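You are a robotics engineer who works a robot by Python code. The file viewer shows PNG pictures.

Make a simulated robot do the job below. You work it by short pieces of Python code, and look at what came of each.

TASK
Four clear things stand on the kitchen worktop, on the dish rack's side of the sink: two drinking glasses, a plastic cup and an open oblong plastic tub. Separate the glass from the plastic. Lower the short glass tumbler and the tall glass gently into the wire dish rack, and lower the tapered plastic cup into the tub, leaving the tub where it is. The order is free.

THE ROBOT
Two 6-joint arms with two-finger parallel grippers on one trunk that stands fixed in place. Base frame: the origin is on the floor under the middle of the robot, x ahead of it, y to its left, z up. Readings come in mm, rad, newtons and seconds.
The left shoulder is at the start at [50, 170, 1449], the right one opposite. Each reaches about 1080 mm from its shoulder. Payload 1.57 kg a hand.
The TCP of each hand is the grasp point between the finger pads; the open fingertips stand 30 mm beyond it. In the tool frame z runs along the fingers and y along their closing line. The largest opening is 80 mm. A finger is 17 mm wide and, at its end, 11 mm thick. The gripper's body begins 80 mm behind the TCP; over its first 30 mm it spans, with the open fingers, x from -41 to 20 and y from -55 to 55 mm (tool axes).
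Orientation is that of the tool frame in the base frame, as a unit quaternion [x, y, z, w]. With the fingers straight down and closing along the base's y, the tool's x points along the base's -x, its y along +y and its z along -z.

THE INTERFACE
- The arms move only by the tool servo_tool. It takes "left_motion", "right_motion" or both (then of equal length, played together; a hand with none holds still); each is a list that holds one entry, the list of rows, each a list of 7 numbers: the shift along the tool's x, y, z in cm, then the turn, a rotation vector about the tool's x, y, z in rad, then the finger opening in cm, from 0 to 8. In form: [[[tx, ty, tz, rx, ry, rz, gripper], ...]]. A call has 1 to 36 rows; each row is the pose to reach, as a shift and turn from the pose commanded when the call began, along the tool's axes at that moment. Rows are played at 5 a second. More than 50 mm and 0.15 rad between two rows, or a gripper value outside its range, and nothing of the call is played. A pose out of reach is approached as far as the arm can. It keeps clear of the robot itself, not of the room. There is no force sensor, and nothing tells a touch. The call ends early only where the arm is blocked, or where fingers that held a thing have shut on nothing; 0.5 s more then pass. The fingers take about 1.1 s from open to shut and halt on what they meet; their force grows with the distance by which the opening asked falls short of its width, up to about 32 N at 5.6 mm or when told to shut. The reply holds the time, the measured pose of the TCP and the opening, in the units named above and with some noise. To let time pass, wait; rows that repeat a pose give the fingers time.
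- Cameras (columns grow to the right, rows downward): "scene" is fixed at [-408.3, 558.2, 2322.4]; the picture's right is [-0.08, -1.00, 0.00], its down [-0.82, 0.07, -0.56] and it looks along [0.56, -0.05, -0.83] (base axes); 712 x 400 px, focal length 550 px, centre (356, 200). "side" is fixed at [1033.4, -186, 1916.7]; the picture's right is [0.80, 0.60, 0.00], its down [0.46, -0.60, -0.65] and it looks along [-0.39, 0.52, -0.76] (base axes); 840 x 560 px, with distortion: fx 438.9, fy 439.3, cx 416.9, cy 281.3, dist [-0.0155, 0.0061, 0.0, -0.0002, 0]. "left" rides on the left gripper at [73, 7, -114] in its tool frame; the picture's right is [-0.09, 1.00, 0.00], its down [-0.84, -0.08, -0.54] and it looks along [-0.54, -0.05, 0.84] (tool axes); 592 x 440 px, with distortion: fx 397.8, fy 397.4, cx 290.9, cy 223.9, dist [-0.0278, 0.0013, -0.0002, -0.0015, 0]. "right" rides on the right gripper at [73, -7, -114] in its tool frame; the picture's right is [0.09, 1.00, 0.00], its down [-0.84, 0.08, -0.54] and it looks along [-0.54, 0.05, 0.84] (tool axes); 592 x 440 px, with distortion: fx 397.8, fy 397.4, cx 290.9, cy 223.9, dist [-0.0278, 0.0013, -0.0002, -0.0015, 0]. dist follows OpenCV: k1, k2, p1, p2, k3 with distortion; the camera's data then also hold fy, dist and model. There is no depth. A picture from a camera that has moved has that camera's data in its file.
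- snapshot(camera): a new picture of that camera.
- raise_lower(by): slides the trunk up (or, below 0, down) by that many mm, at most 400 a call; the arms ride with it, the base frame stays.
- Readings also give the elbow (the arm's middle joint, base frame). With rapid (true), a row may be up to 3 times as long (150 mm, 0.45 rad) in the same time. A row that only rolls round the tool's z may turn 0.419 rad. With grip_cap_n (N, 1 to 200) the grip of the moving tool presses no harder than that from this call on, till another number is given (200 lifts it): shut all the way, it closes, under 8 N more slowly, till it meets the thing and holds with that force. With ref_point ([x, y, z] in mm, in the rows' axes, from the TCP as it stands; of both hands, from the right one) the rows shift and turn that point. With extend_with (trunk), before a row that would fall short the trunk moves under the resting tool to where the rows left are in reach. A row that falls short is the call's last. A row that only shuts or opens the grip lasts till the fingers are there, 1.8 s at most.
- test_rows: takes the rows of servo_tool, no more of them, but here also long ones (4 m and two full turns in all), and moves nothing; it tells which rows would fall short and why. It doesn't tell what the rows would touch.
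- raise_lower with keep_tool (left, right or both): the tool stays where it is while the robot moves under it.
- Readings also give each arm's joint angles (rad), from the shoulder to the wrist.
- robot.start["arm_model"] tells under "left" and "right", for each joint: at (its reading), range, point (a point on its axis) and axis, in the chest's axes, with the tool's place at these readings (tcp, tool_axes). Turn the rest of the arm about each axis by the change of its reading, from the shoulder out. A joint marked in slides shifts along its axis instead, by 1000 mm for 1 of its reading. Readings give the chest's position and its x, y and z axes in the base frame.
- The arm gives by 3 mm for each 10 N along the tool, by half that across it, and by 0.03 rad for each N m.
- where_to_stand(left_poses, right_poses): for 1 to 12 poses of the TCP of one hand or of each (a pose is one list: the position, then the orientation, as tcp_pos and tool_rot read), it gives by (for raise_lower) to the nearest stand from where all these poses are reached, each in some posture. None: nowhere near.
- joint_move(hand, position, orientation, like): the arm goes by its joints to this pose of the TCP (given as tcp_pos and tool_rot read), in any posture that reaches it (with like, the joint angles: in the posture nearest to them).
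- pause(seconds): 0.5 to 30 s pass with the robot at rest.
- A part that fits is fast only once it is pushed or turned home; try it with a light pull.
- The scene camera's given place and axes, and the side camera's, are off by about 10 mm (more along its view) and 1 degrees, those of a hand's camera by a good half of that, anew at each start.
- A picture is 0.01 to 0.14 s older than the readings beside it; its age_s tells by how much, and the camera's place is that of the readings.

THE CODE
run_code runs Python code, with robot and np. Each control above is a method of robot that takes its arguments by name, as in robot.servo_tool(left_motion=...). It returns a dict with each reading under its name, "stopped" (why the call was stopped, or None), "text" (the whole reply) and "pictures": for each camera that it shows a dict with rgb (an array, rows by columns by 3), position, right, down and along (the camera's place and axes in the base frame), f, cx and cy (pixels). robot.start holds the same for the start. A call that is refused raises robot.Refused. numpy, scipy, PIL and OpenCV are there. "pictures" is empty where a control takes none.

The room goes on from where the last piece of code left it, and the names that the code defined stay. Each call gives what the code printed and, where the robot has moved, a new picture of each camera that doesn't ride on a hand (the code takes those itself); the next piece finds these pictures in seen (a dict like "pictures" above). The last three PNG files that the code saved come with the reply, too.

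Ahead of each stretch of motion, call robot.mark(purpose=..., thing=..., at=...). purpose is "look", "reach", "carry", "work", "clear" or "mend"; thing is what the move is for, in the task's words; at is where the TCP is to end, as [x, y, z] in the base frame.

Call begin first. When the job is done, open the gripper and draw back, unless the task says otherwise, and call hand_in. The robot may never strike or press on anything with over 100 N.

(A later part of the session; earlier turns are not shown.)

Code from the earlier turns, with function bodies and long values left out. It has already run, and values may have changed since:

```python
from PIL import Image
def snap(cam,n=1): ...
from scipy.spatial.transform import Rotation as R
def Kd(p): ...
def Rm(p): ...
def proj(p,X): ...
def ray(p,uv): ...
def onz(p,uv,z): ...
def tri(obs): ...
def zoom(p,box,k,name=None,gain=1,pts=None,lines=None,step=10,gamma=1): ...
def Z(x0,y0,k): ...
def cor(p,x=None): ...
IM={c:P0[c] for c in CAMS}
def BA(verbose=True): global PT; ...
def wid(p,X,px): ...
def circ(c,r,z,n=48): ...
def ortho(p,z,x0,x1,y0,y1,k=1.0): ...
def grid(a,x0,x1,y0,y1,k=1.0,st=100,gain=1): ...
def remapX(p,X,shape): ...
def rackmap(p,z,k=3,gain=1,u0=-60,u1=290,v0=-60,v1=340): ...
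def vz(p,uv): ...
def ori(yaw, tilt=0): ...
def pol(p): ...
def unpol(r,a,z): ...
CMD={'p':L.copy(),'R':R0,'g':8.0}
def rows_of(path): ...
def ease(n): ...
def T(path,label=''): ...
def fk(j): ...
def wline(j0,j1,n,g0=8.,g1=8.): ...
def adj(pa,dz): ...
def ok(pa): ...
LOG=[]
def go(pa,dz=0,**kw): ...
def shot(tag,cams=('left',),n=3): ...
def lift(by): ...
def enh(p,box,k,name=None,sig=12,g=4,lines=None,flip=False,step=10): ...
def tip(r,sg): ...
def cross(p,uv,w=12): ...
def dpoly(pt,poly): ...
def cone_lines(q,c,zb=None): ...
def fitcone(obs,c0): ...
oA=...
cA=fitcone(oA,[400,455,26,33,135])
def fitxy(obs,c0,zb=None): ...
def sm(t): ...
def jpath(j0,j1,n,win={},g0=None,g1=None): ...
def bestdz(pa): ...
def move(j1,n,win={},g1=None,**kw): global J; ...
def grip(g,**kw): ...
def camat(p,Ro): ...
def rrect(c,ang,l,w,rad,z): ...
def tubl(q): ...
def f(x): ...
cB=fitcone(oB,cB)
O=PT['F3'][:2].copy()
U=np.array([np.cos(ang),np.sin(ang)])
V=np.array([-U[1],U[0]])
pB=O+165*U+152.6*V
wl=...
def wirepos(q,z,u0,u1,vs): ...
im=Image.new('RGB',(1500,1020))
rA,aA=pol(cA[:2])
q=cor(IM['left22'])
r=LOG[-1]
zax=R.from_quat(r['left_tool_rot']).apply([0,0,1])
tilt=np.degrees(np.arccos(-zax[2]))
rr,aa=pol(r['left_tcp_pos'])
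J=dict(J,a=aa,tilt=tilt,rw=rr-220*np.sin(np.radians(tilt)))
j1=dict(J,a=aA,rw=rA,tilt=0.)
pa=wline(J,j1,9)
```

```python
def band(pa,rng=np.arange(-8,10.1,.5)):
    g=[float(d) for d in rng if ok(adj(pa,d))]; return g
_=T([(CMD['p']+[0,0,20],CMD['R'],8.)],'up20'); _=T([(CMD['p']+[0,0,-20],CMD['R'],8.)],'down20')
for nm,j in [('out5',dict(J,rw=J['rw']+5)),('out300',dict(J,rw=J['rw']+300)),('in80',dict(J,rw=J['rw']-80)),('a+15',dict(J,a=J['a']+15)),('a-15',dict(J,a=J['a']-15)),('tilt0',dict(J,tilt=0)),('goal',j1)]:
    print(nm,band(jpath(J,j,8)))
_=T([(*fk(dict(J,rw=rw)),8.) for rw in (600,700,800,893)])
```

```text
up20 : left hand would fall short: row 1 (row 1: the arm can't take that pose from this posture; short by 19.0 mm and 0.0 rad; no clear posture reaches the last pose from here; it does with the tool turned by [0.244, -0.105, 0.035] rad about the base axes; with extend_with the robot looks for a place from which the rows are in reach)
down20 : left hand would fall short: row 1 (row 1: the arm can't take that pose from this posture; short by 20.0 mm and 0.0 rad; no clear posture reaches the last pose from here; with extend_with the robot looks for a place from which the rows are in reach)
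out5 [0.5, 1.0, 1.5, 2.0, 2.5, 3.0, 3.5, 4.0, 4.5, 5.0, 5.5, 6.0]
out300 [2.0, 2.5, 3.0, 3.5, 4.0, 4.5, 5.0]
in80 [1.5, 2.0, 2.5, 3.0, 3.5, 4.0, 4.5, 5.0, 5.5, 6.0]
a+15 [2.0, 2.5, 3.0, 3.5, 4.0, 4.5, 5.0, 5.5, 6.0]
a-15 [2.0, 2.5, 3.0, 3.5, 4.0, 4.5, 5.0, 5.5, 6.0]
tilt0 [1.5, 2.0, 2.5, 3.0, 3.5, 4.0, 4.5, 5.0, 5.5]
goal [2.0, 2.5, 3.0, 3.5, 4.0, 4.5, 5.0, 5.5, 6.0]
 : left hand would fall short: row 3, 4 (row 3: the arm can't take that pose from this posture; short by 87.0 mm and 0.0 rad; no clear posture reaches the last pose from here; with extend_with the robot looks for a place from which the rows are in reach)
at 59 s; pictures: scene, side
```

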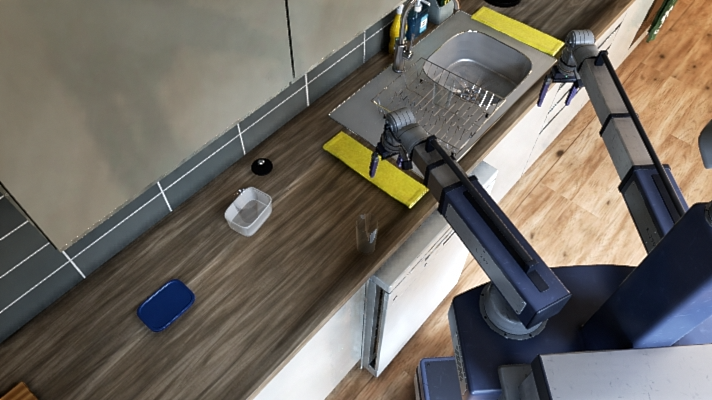

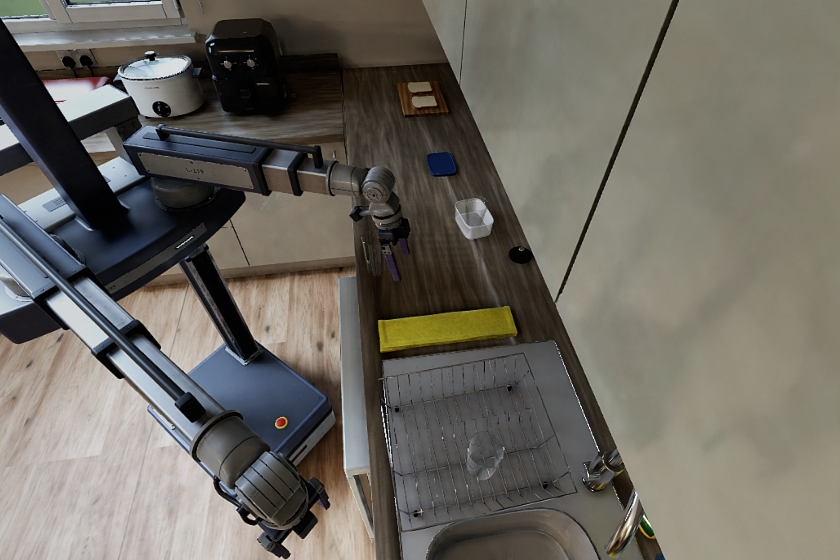

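```python
def adj(pa,dz):
    d0,d1=(dz if isinstance(dz,tuple) else (0,dz))
    d=np.cumsum([np.linalg.norm(b-a) for a,b in zip([CMD['p']]+[x[0] for x in pa],[x[0] for x in pa])]); d=d/max(d[-1],1e-6)
    return [(p+[0,0,d0+(d1-d0)*e],Ro,g) for (p,Ro,g),e in zip(pa,d)]
def bestdz(pa):
    rng=np.arange(-5,5.1,.5)
    g0=[float(d) for d in rng if ok(adj(pa[:3],(d,d)))]; d0=(g0[0]+g0[-1])/2
    g1=[float(d) for d in rng if ok(adj(pa,(d0,d)))]; d1=g1[len(g1)//2]
    print('bands',g0,g1); return (d0,d1)
dz=bestdz(pa); print(dz)
r=go(pa,dz); J=j1
shot('22',('left','scene','side'),6)
q=cor(IM['left22'])
zoom(q,(0,0,592,440),2,gain=1.3,step=50,lines=list(cone_lines(q,cA))).save('a.png')
enh(IM['left22'],(170,20,390,250),5,'b.png',g=2.5)
```

```text
bands [0.0, 0.5, 1.0, 1.5, 2.0, 2.5, 3.0] [1.5, 2.0, 2.5, 3.0, 3.5, 4.0, 4.5, 5.0]
(1.5, 3.5)
clock: 60.9
left_tcp_pos: [398.1, 454.4, 1117.8]
left_tool_rot: [-0.333, 0.943, 0.0, 0.002]
left_finger_gap: 80.0
left_joint angles: [0.684, 0.0, 0.026, 0.023, 0.0, -1.567, -0.005]
left_elbow: [320.6, 390.0, 1337.4]
right_tcp_pos: [793.6, -170.7, 1118.5]
right_tool_rot: [0.001, 1.0, 0.0, -0.001]
right_finger_gap: 79.9
right_joint angles: [0.0, 0.0, 0.148, 0.194, 0.0, -1.573, 0.0]
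right_elbow: [695.0, -171.4, 1339.2]
left joints allow a turn about the tool's z of: [2.967, -2.967]
trunk travel left (down, up): [-844.0, 126.0]
chest position: [0.1, 0.5, 1338.9]
chest axes: [[1.0, 0.0, -0.0004], [0.0, 1.0, -0.0004], [0.0004, 0.0004, 1.0]]
cmd [ 399.841  455.817 1117.5  ] rot err [ 0.001 -0.004 -0.005] None
at 61 s; pictures: scene, side, a.png, b.png
```

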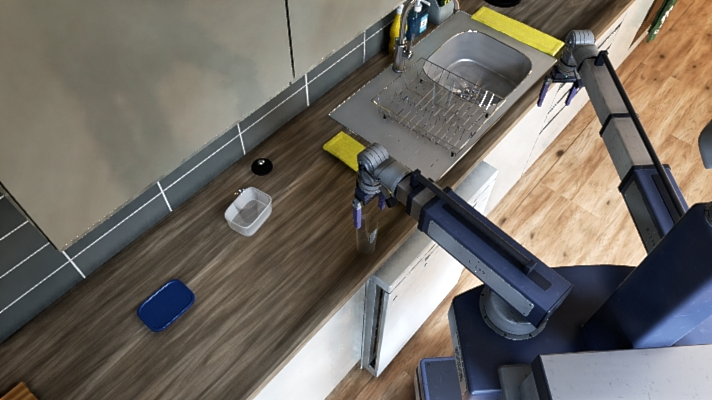

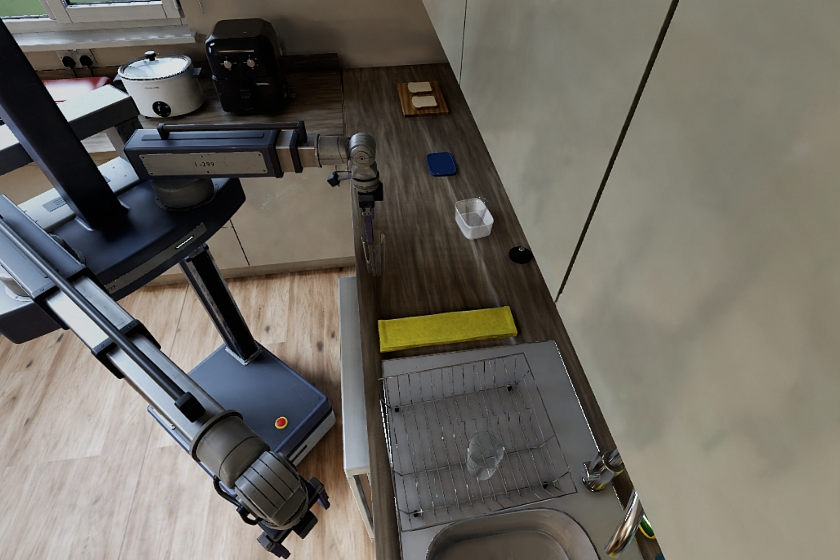

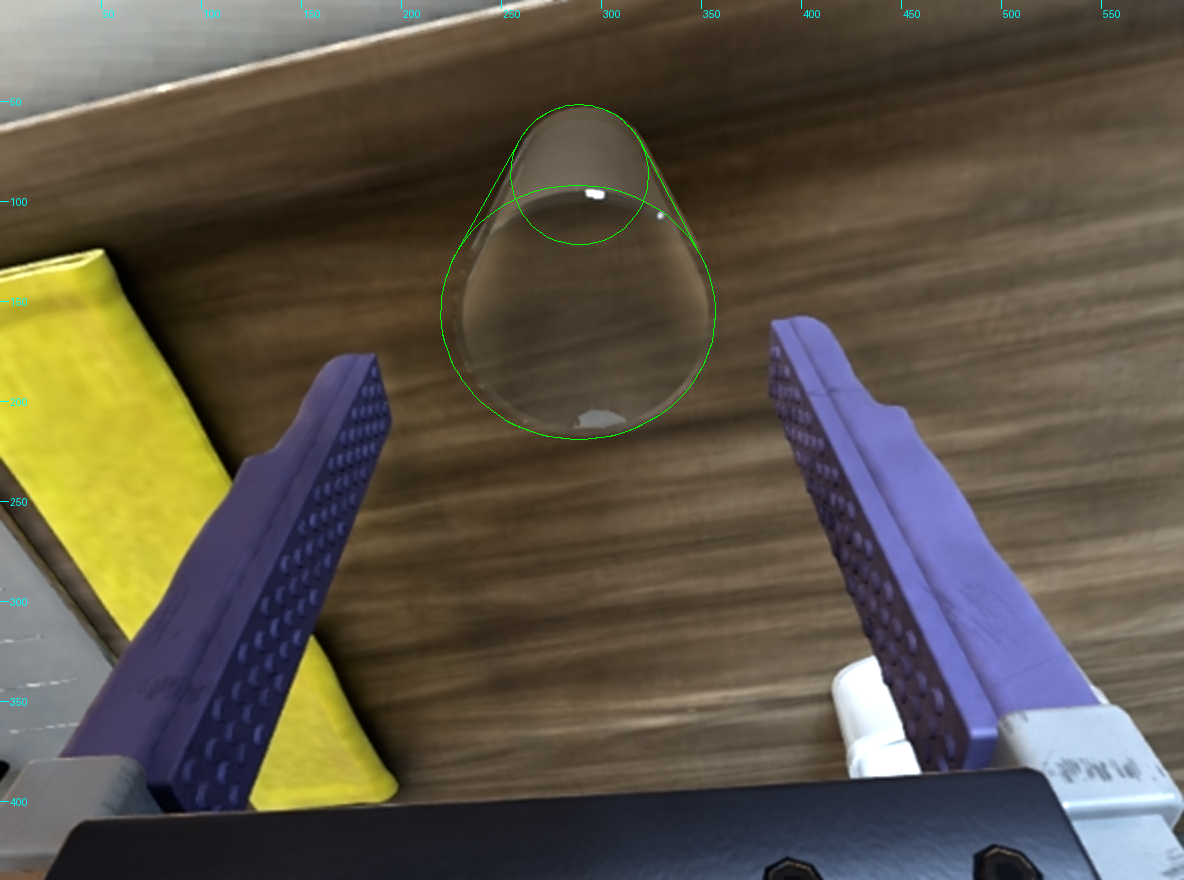

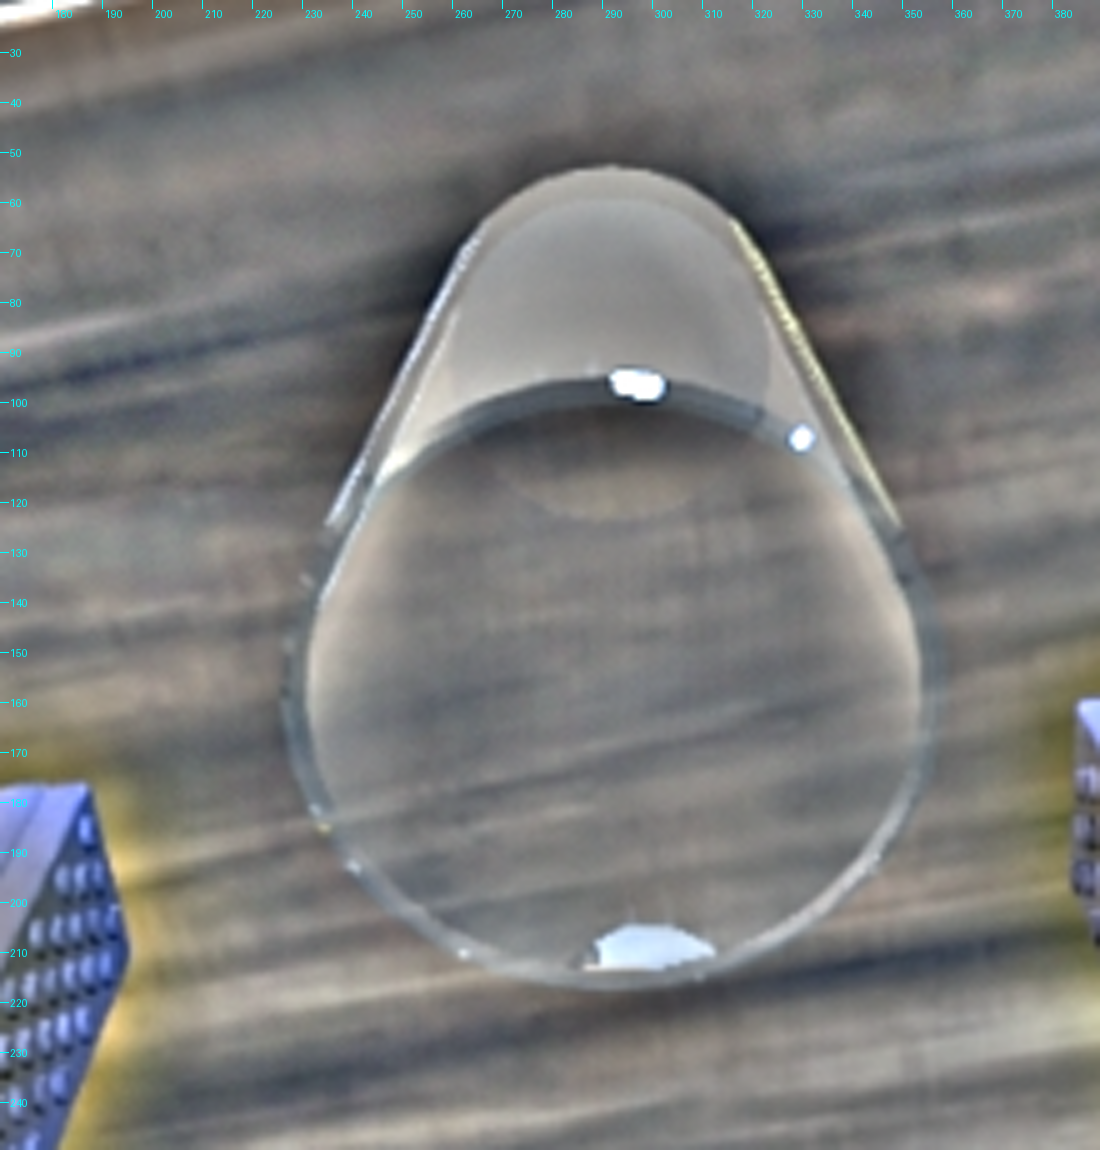

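```python
ea=Z(170,20,5)
oA['left22']={'bot':[ea(612,164),ea(540,179),ea(690,183)],'sil':[ea(470,236),ea(326,522),ea(742,222),ea(903,522)],'rim':[ea(281,690),ea(947,670),ea(615,991),ea(348,872),ea(879,862),ea(600,374),ea(470,403),ea(462,958)]}
cA=fitcone(oA,cA)
assert np.linalg.norm(cA[:2]-np.array(LOG[-1]['left_tcp_pos'][:2]))<4.5
r=lift(-82)
shot('23',('left',),6)
q=cor(IM['left23'])
zoom(q,(100,60,500,440),3,gain=1.3,step=50,lines=list(cone_lines(q,cA))).save('a.png')
```

```text
[399.057 457.323  26.711  32.463 135.907] [ 1.1 -0.2 -0.9  0.4 -0.1  0.2  0.5 -0.6 -0.8 -0.4 -0.3 -1.3 -0.7  0.6
  0.1 -0.9 -0.2 -0.2  0.1  0.2  0.2  0.   0.4 -0.1 -0.1 -0.3  0.8  0.2
  0.  -0.1  0.   0.2 -0.5 -0.4]
{'clock': 62.5, 'left_tcp_pos': [399.1, 452.4, 1035.5], 'left_tool_rot': [-0.333, 0.943, 0.0, 0.002], 'left_finger_gap': 80.0, 'left_joint angles': [0.682, 0.0, 0.026, 0.023, 0.0, -1.566, -0.003], 'right_tcp_pos': [793.0, -169.9, 1035.7], 'chest position': [0.3, -0.1, 1255.3], 'stopped': None} cmd [ 399.841  455.817 1035.5  ]
at 62 s; pictures: scene, side, a.png
```

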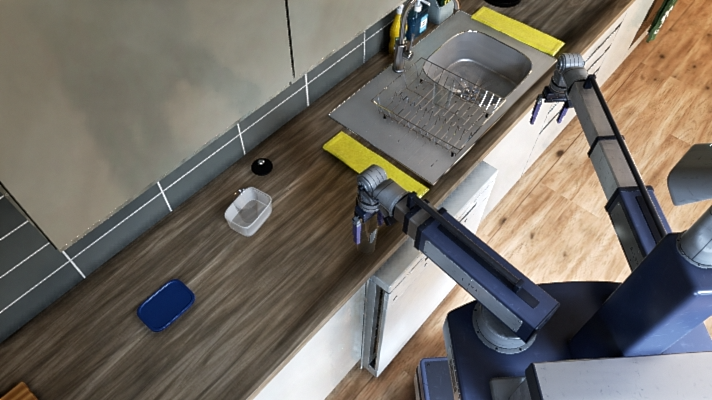

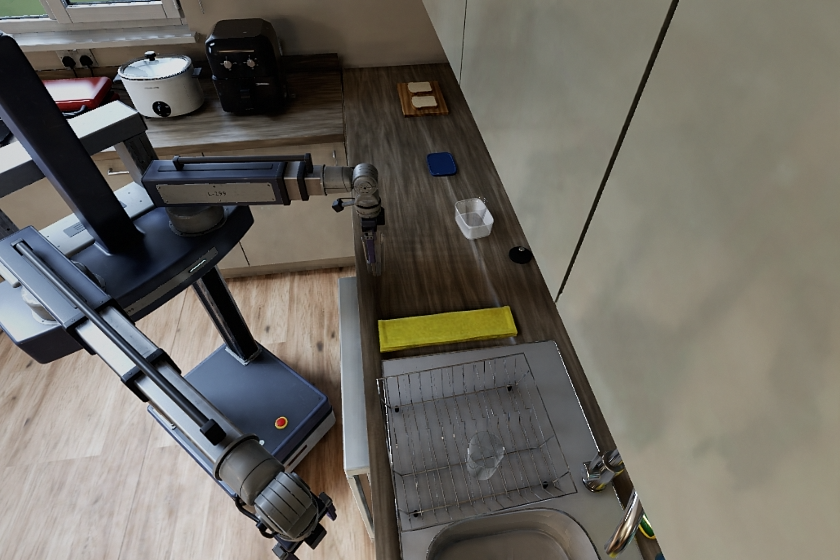

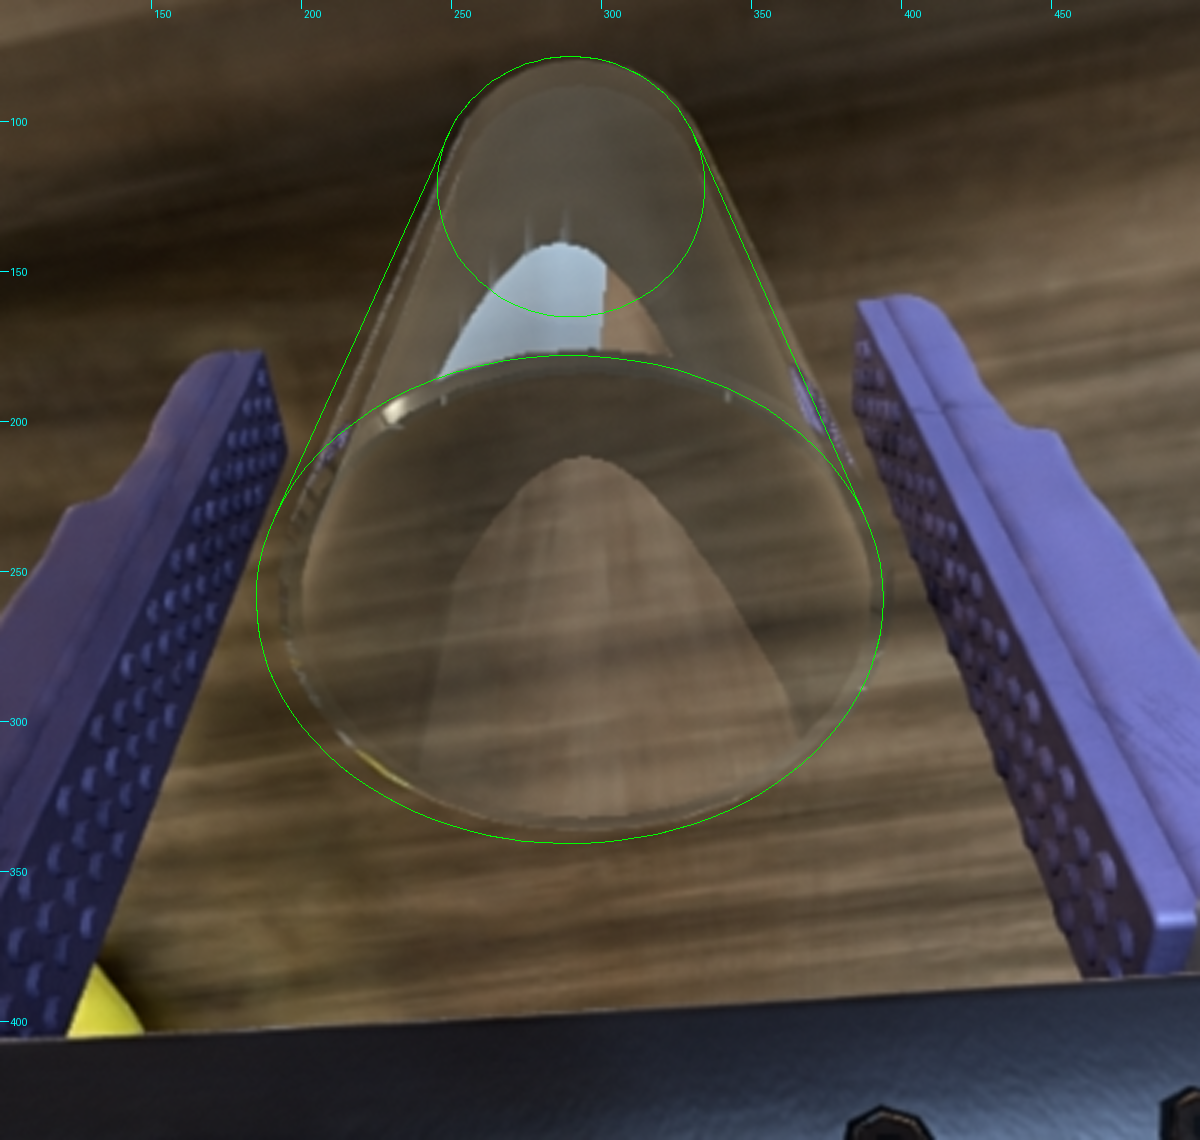

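```python
e3=Z(100,60,3)
o={'left23':{'rim':[e3(278,600),e3(890,595),e3(585,831),e3(338,736),e3(410,789),e3(575,350),e3(440,376),e3(866,689)],'bot':[e3(578,56)],'sil':[e3(463,120),e3(695,120),e3(312,460),e3(855,462)]}}
c23=fitcone(o,cA)
r=LOG[-1]; off=R.from_quat(r['left_tool_rot']).inv().apply(np.r_[c23[:2],1050]-np.array(r['left_tcp_pos'])); print('tool offset',off)
r2=LOG[-2]; off2=R.from_quat(r2['left_tool_rot']).inv().apply(np.r_[cA[:2],1118]-np.array(r2['left_tcp_pos'])); print(off2)
# finger midplane as the camera sees it
q=cor(IM['left23']); Rt=R.from_quat(r['left_tool_rot']); Tp=np.array(r['left_tcp_pos'])
for uv in (e3(262,351),e3(858,301)):
    print(Rt.inv().apply(onz(q,uv,Tp[2]-30)-Tp))
```

```text
[398.462 458.707  27.105  32.41  133.772] [-0.   0.6  0.7 -0.  -0.   0.1  0.6 -0.3 -0.5  0.2 -0.  -1.  -0.3]
tool offset [ -3.519   5.29  -14.494]
[-2.581  1.674 -0.192]
[  7.667 -37.936  30.022]
[ 7.864 43.778 29.912]
at 62 s; pictures: none, as the robot has not moved
```

```python
j1=dict(J,rw=J['rw']+3,a=J['a']+np.degrees(2.2/J['rw']))
p1,R1=fk(j1)
pa=[((CMD['p']+p1)/2,CMD['R'],7.7),(p1,R1,7.4),(p1,R1,0.)]
assert ok(pa)
r=go(pa,0,grip_cap_n=20); J=j1
shot('24',('left',),6)
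zoom(IM['left24'],(100,60,500,440),2,gain=1.3,step=50).save('a.png')
if 60<r['left_finger_gap']<68:
    pA=O+163*U+49.9*V
    robot.mark(purpose='carry',thing='tall glass',at=[float(pA[0]),float(pA[1]),1061])
    r=lift(140); print(r['chest axes'],r['trunk travel left (down, up)'])
    shot('25',('left','side'),6)
    zoom(IM['left25'],(100,60,500,440),2,gain=1.3,step=50).save('b.png')
```

```text
clock: 63.8
left_tcp_pos: [399.5, 457.4, 1035.8]
left_tool_rot: [-0.338, 0.941, 0.0, 0.001]
left_finger_gap: 62.2
left_joint angles: [0.689, 0.0, 0.028, 0.024, 0.0, -1.569, 0.0]
left_elbow: [321.1, 393.5, 1256.3]
right_tcp_pos: [792.4, -170.9, 1035.5]
right_tool_rot: [0.001, 1.0, 0.0, -0.001]
right_finger_gap: 79.9
right_joint angles: [0.0, 0.0, 0.148, 0.194, 0.0, -1.573, 0.0]
right_elbow: [693.6, -172.3, 1254.0]
left joints allow a turn about the tool's z of: [2.967, -2.967]
trunk travel left (down, up): [-762.0, 208.0]
chest position: [0.3, -0.1, 1255.3]
chest axes: [[1.0, 0.0, -0.0003], [0.0, 1.0, -0.0003], [0.0003, 0.0003, 1.0]]
cmd [ 400.761  459.426 1035.5  ] rot err [ 0.001 -0.002  0.   ] None
{'clock': 66.0, 'left_tcp_pos': [399.2, 456.9, 1175.5], 'left_tool_rot': [-0.338, 0.941, 0.0, 0.001], 'left_finger_gap': 62.2, 'left_joint angles': [0.688, 0.0, 0.028, 0.024, 0.0, -1.569, 0.0], 'right_tcp_pos': [792.9, -170.0, 1176.5], 'chest position': [0.6, 0.7, 1396.2], 'stopped': None} cmd [ 400.761  459.426 1175.5  ]
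[[1.0, 0.0, -0.0006], [0.0, 1.0, -0.0005], [0.0006, 0.0005, 1.0]] [-902.0, 68.0]
at 66 s; pictures: scene, side, a.png, b.png
```

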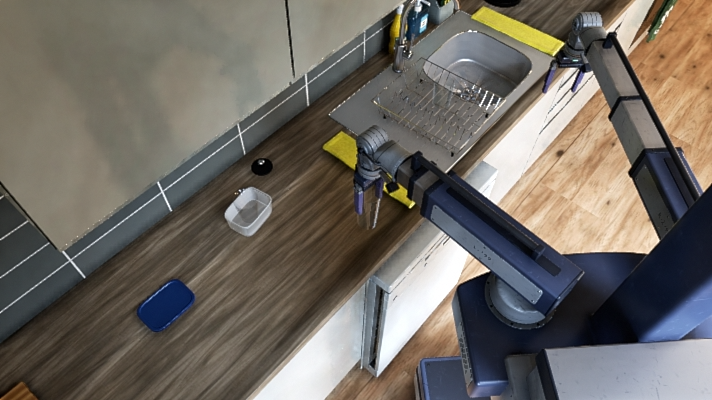

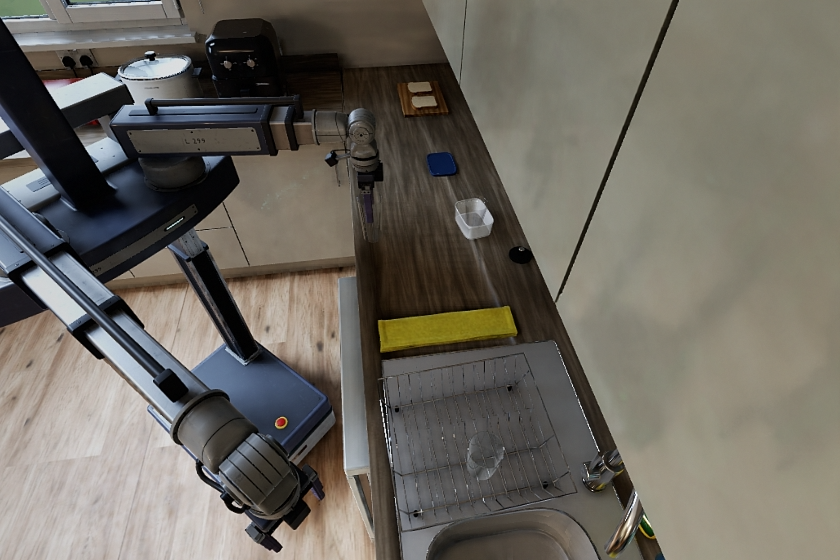

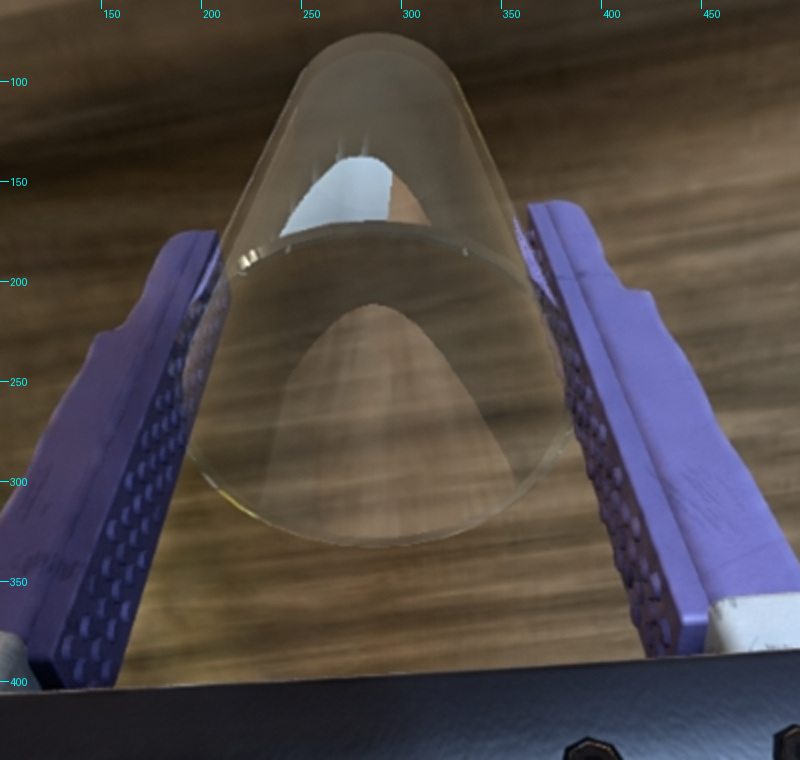

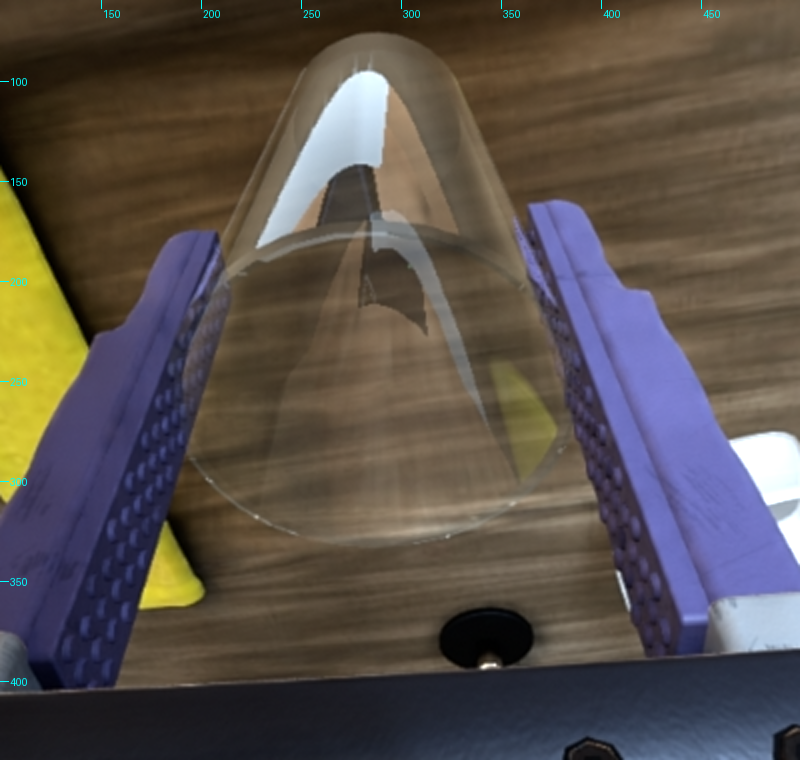

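```python
rr,aa=pol((399.3,457.4)); J=dict(J,rw=rr,a=aa); CMD['p'],CMD['R']=fk(J)
rr,aa=pol(pA); print(pA,rr,aa)
j1=dict(J,rw=rr,a=aa)
pa=wline(J,j1,28,0.,0.)
r=go(pa,bestdz(pa)); J=j1
shot('26',('left','scene','side'),6)
q=cor(IM['left26'])
zoom(q,(0,0,592,440),2,gain=1.2,step=50,lines=wl(q,945.7)+[proj(q,circ(r['left_tcp_pos'],26.7,947))]+list(cone_lines(q,np.r_[pB+[2,0],cB[2:]],947))).save('a.png')
```

```text
[889.601  68.912] 846.1609187374743 -6.861292685395394
bands [-2.0, -1.5, -1.0, -0.5, 0.0, 0.5, 1.0, 1.5, 2.0] [-3.0, -2.5, -2.0, -1.5, -1.0, -0.5, 0.0]
clock: 72.1
left_tcp_pos: [889.4, 67.4, 1175.8]
left_tool_rot: [0.06, 0.998, -0.001, 0.002]
left_finger_gap: 62.2
left_joint angles: [-0.12, 0.0, 0.223, 0.22, 0.002, -1.564, 0.0]
left_elbow: [789.9, 77.9, 1398.0]
right_tcp_pos: [793.7, -170.1, 1175.3]
right_tool_rot: [0.001, 1.0, 0.0, -0.001]
right_finger_gap: 79.9
right_joint angles: [0.0, 0.0, 0.148, 0.194, 0.0, -1.573, 0.0]
right_elbow: [694.9, -169.7, 1398.2]
left joints allow a turn about the tool's z of: [2.967, -2.967]
trunk travel left (down, up): [-902.0, 68.0]
chest position: [2.5, -0.8, 1396.2]
chest axes: [[1.0, 0.0, -0.0013], [0.0, 1.0, 0.0001], [0.0013, -0.0001, 1.0]]
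cmd [ 889.601   68.912 1175.5  ] rot err [-0.002 -0.004 -0.   ] None
at 72 s; pictures: scene, side, a.png
```

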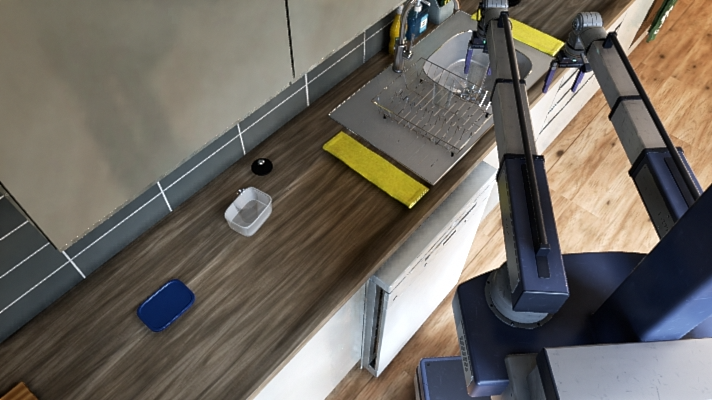

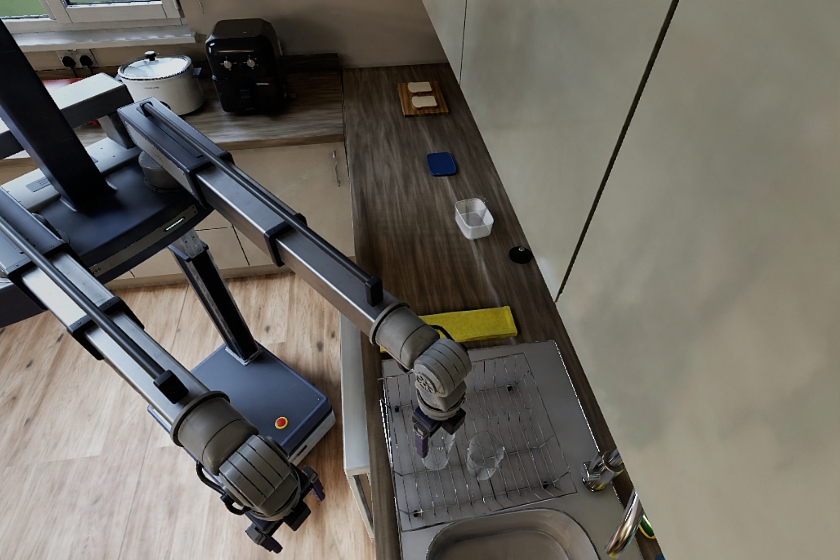

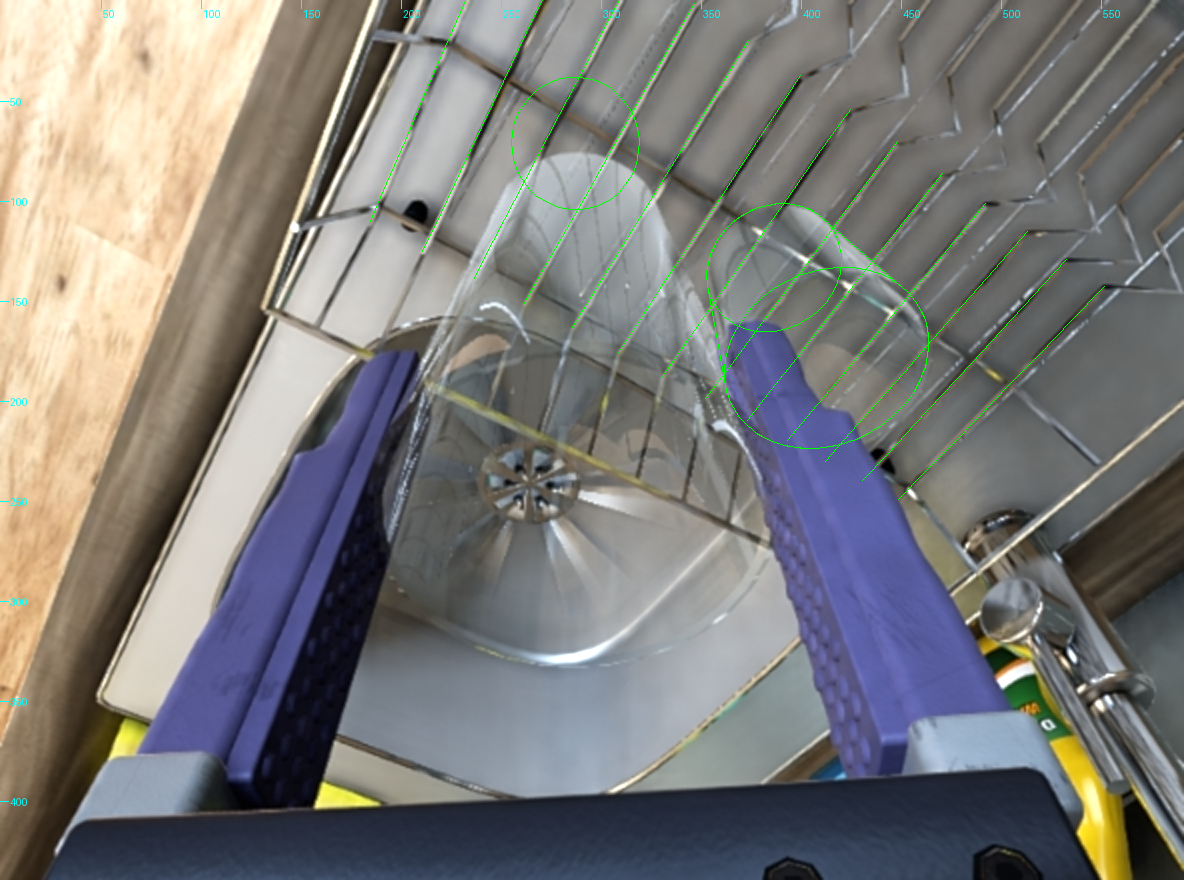

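```python
r=lift(-100); print(r['chest axes'],r['trunk travel left (down, up)'])
shot('27',('left','side'),6)
q=cor(IM['left27'])
zoom(q,(150,20,550,360),3,gain=1.2,step=50,lines=wl(q,945.7)+[proj(q,circ(r['left_tcp_pos'],26.7,z)) for z in(947,961)]).save('a.png')
```

```text
{'clock': 73.9, 'left_tcp_pos': [890.0, 67.0, 1077.0], 'left_tool_rot': [0.06, 0.998, -0.001, 0.002], 'left_finger_gap': 62.2, 'left_joint angles': [-0.12, 0.0, 0.223, 0.22, 0.002, -1.564, 0.002], 'right_tcp_pos': [794.3, -170.6, 1076.0], 'chest position': [1.8, -1.0, 1295.4], 'stopped': None} cmd [ 889.601   68.912 1075.5  ]
[[1.0, 0.0, -0.0011], [0.0, 1.0, 0.0001], [0.0011, -0.0001, 1.0]] [-802.0, 168.0]
at 74 s; pictures: scene, side, a.png
```

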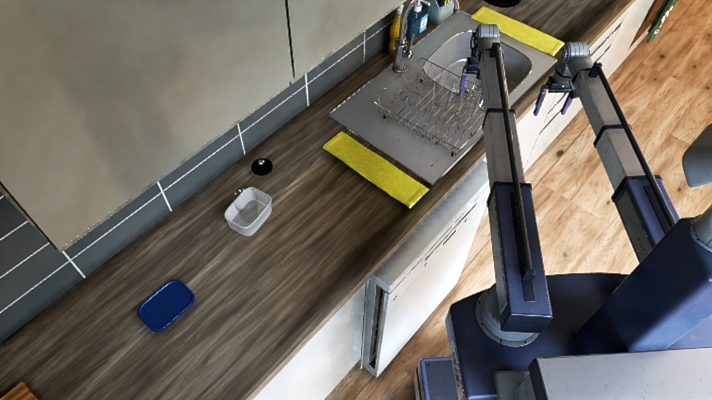

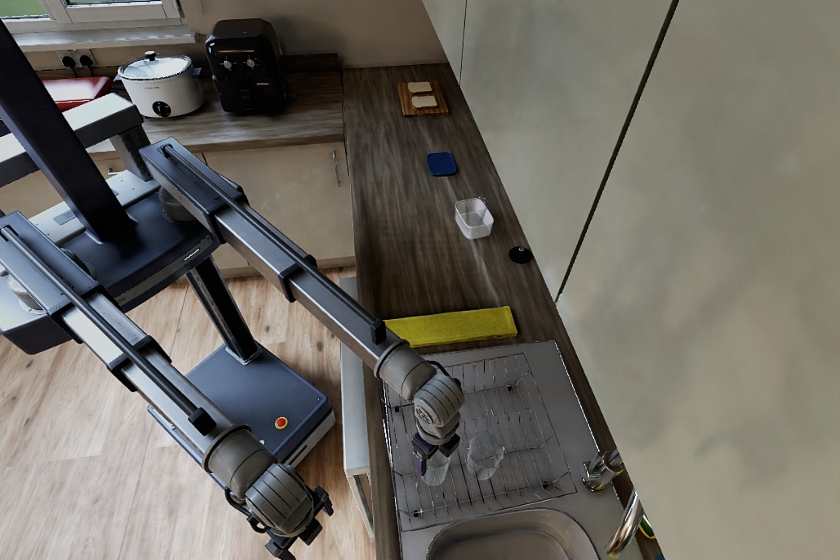

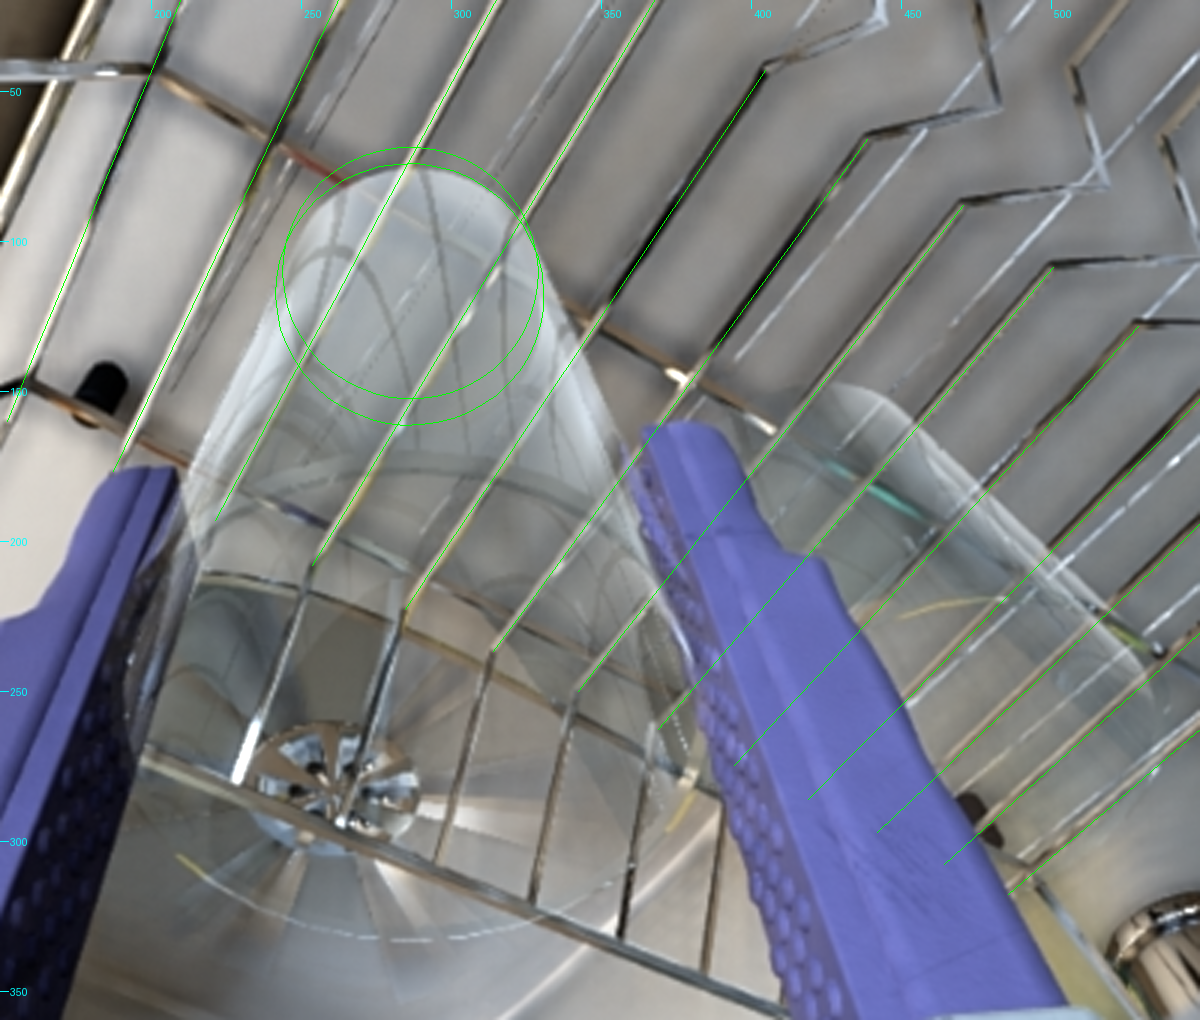

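```python
r=lift(-14.6); print(r['chest axes'],r['trunk travel left (down, up)'])
shot('28',('left',),6)
im=Image.new('RGB',(1500,1300))
im.paste(zoom(IM['left27'],(165,50,415,350),3,gain=1.1,step=20),(0,0)); im.paste(zoom(IM['left28'],(165,50,415,350),3,gain=1.1,step=20),(750,0))
im.paste(zoom(IM['left27'],(200,300,275,340),10,gain=1.1,step=5),(0,900)); im.paste(zoom(IM['left28'],(200,300,275,340),10,gain=1.1,step=5),(750,900)); im.save('a.png')
```

```text
{'clock': 74.7, 'left_tcp_pos': [889.8, 68.3, 1060.2], 'left_tool_rot': [0.06, 0.998, -0.001, 0.002], 'left_finger_gap': 62.2, 'left_joint angles': [-0.12, 0.0, 0.223, 0.22, 0.002, -1.566, 0.002], 'right_tcp_pos': [793.4, -169.9, 1059.8], 'chest position': [1.9, -0.4, 1282.4], 'stopped': None} cmd [ 889.601   68.912 1060.9  ]
[[1.0, 0.0, -0.001], [0.0, 1.0, 0.0002], [0.001, -0.0002, 1.0]] [-787.0, 183.0]
at 75 s; pictures: scene, side, a.png
```

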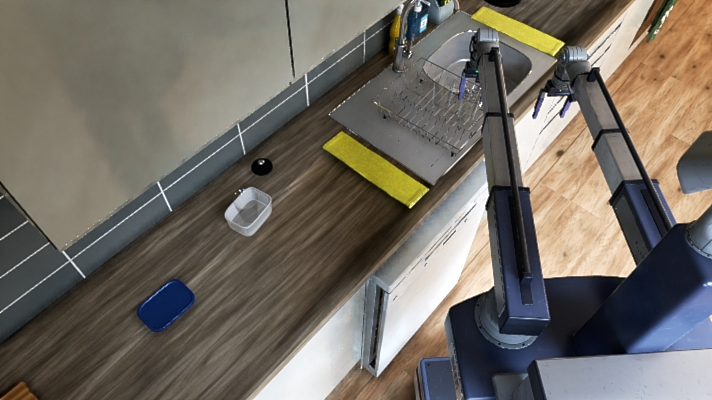

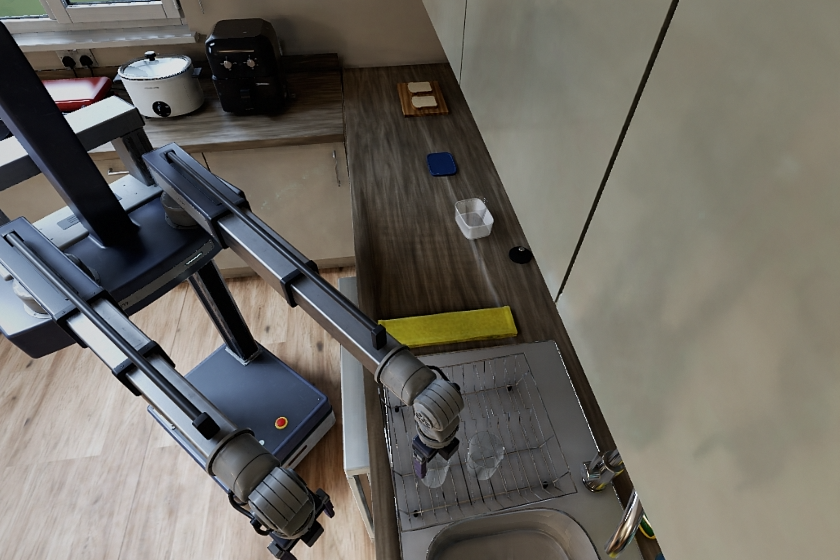

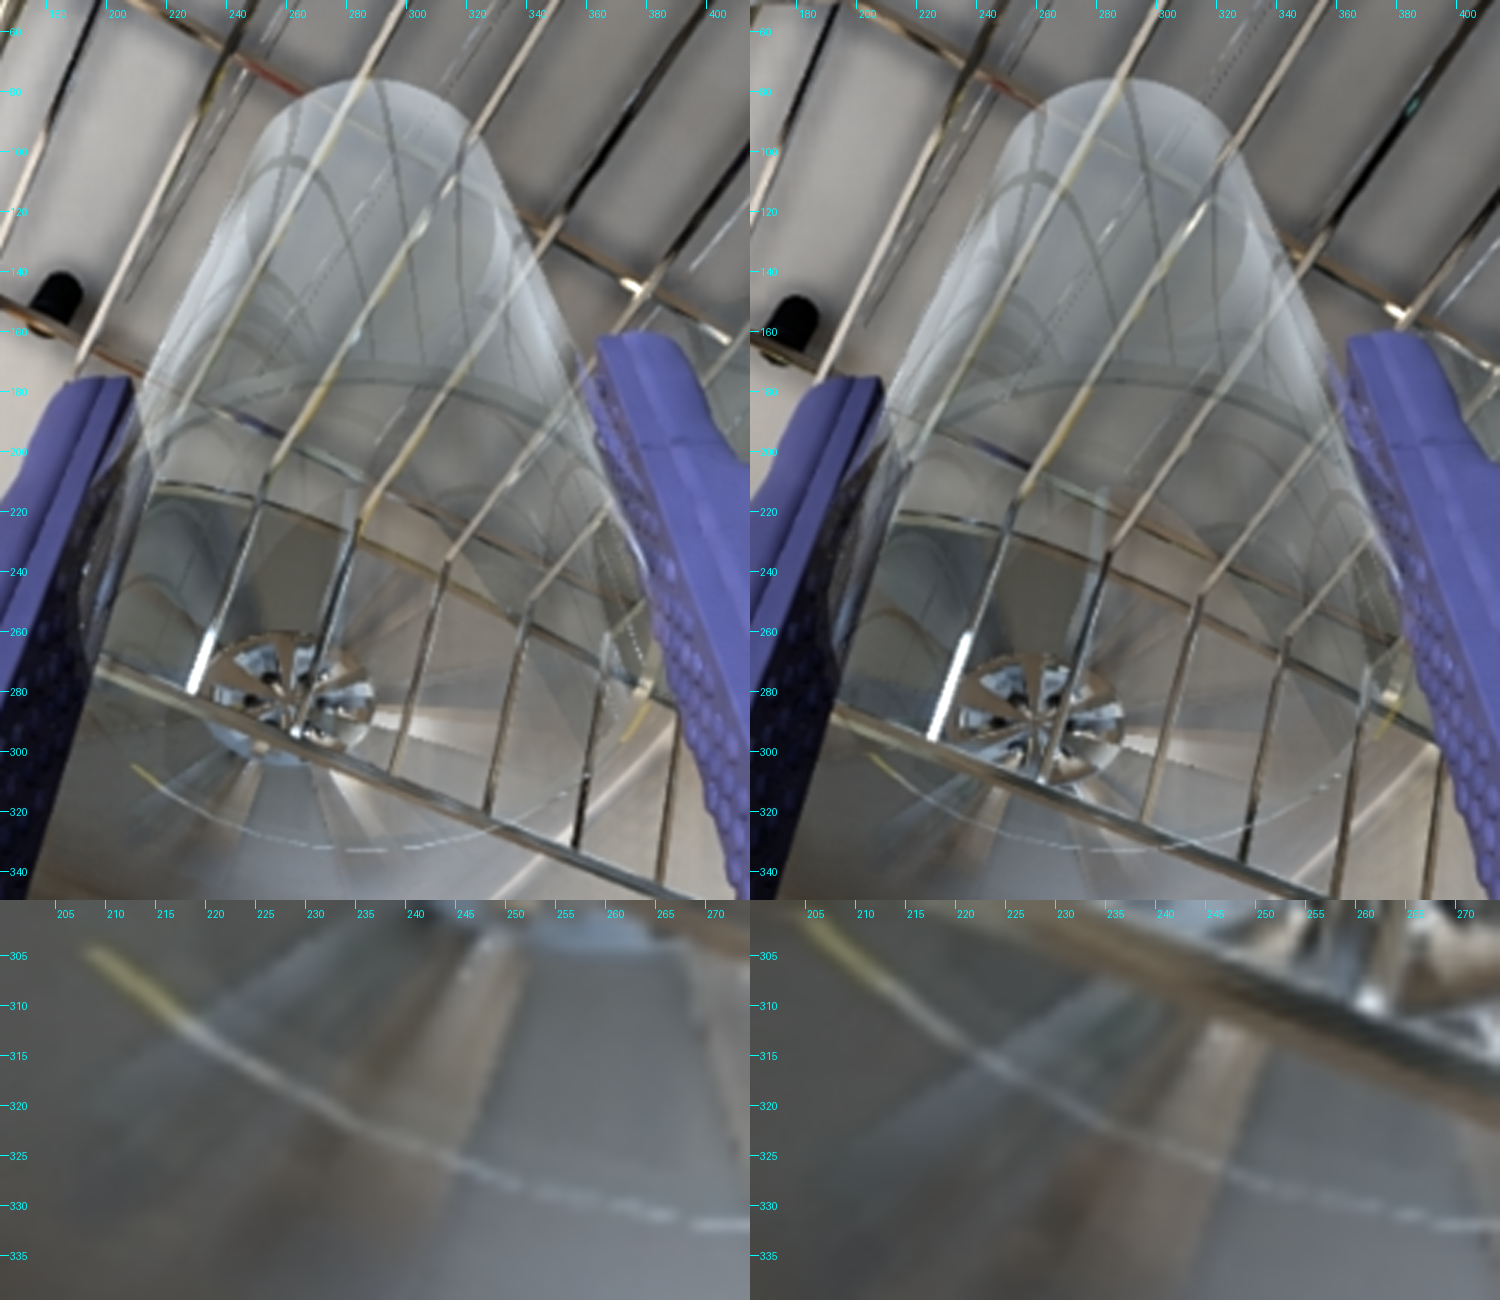

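```python
robot.mark(purpose='clear',thing='tall glass',at=[float(pA[0]),float(pA[1]),1220])
r=robot.servo_tool(left_motion=[[[0,0,0,0,0,0,g] for g in (6.6,7.3,8.0)]]); CMD['g']=8.; LOG.append(r); print(r['text'])
shot('29',('left',),6)
im=Image.new('RGB',(1500,1300))
im.paste(zoom(IM['left28'],(165,50,415,350),3,gain=1.1,step=20),(0,0)); im.paste(zoom(IM['left29'],(165,50,415,350),3,gain=1.1,step=20),(750,0))
im.paste(zoom(IM['left28'],(200,300,275,340),10,gain=1.1,step=5),(0,900)); im.paste(zoom(IM['left29'],(200,300,275,340),10,gain=1.1,step=5),(750,900)); im.save('a.png')
```

```text
clock: 75.8
left_tcp_pos: [889.4, 68.7, 1059.8]
left_tool_rot: [0.06, 0.998, 0.0, 0.001]
left_finger_gap: 79.8
left_joint angles: [-0.12, 0.0, 0.223, 0.22, 0.0, -1.567, 0.002]
left_elbow: [787.9, 74.7, 1280.6]
right_tcp_pos: [793.5, -169.8, 1059.5]
right_tool_rot: [0.001, 1.0, 0.0, -0.001]
right_finger_gap: 79.9
right_joint angles: [0.0, 0.0, 0.148, 0.194, 0.0, -1.573, 0.0]
right_elbow: [690.2, -169.9, 1282.7]
left joints allow a turn about the tool's z of: [2.967, -2.967]
trunk travel left (down, up): [-787.0, 183.0]
chest position: [2.0, -0.3, 1282.2]
chest axes: [[1.0, 0.0, -0.0011], [0.0, 1.0, 0.0001], [0.0011, -0.0001, 1.0]]
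at 76 s; pictures: scene, side, a.png
```

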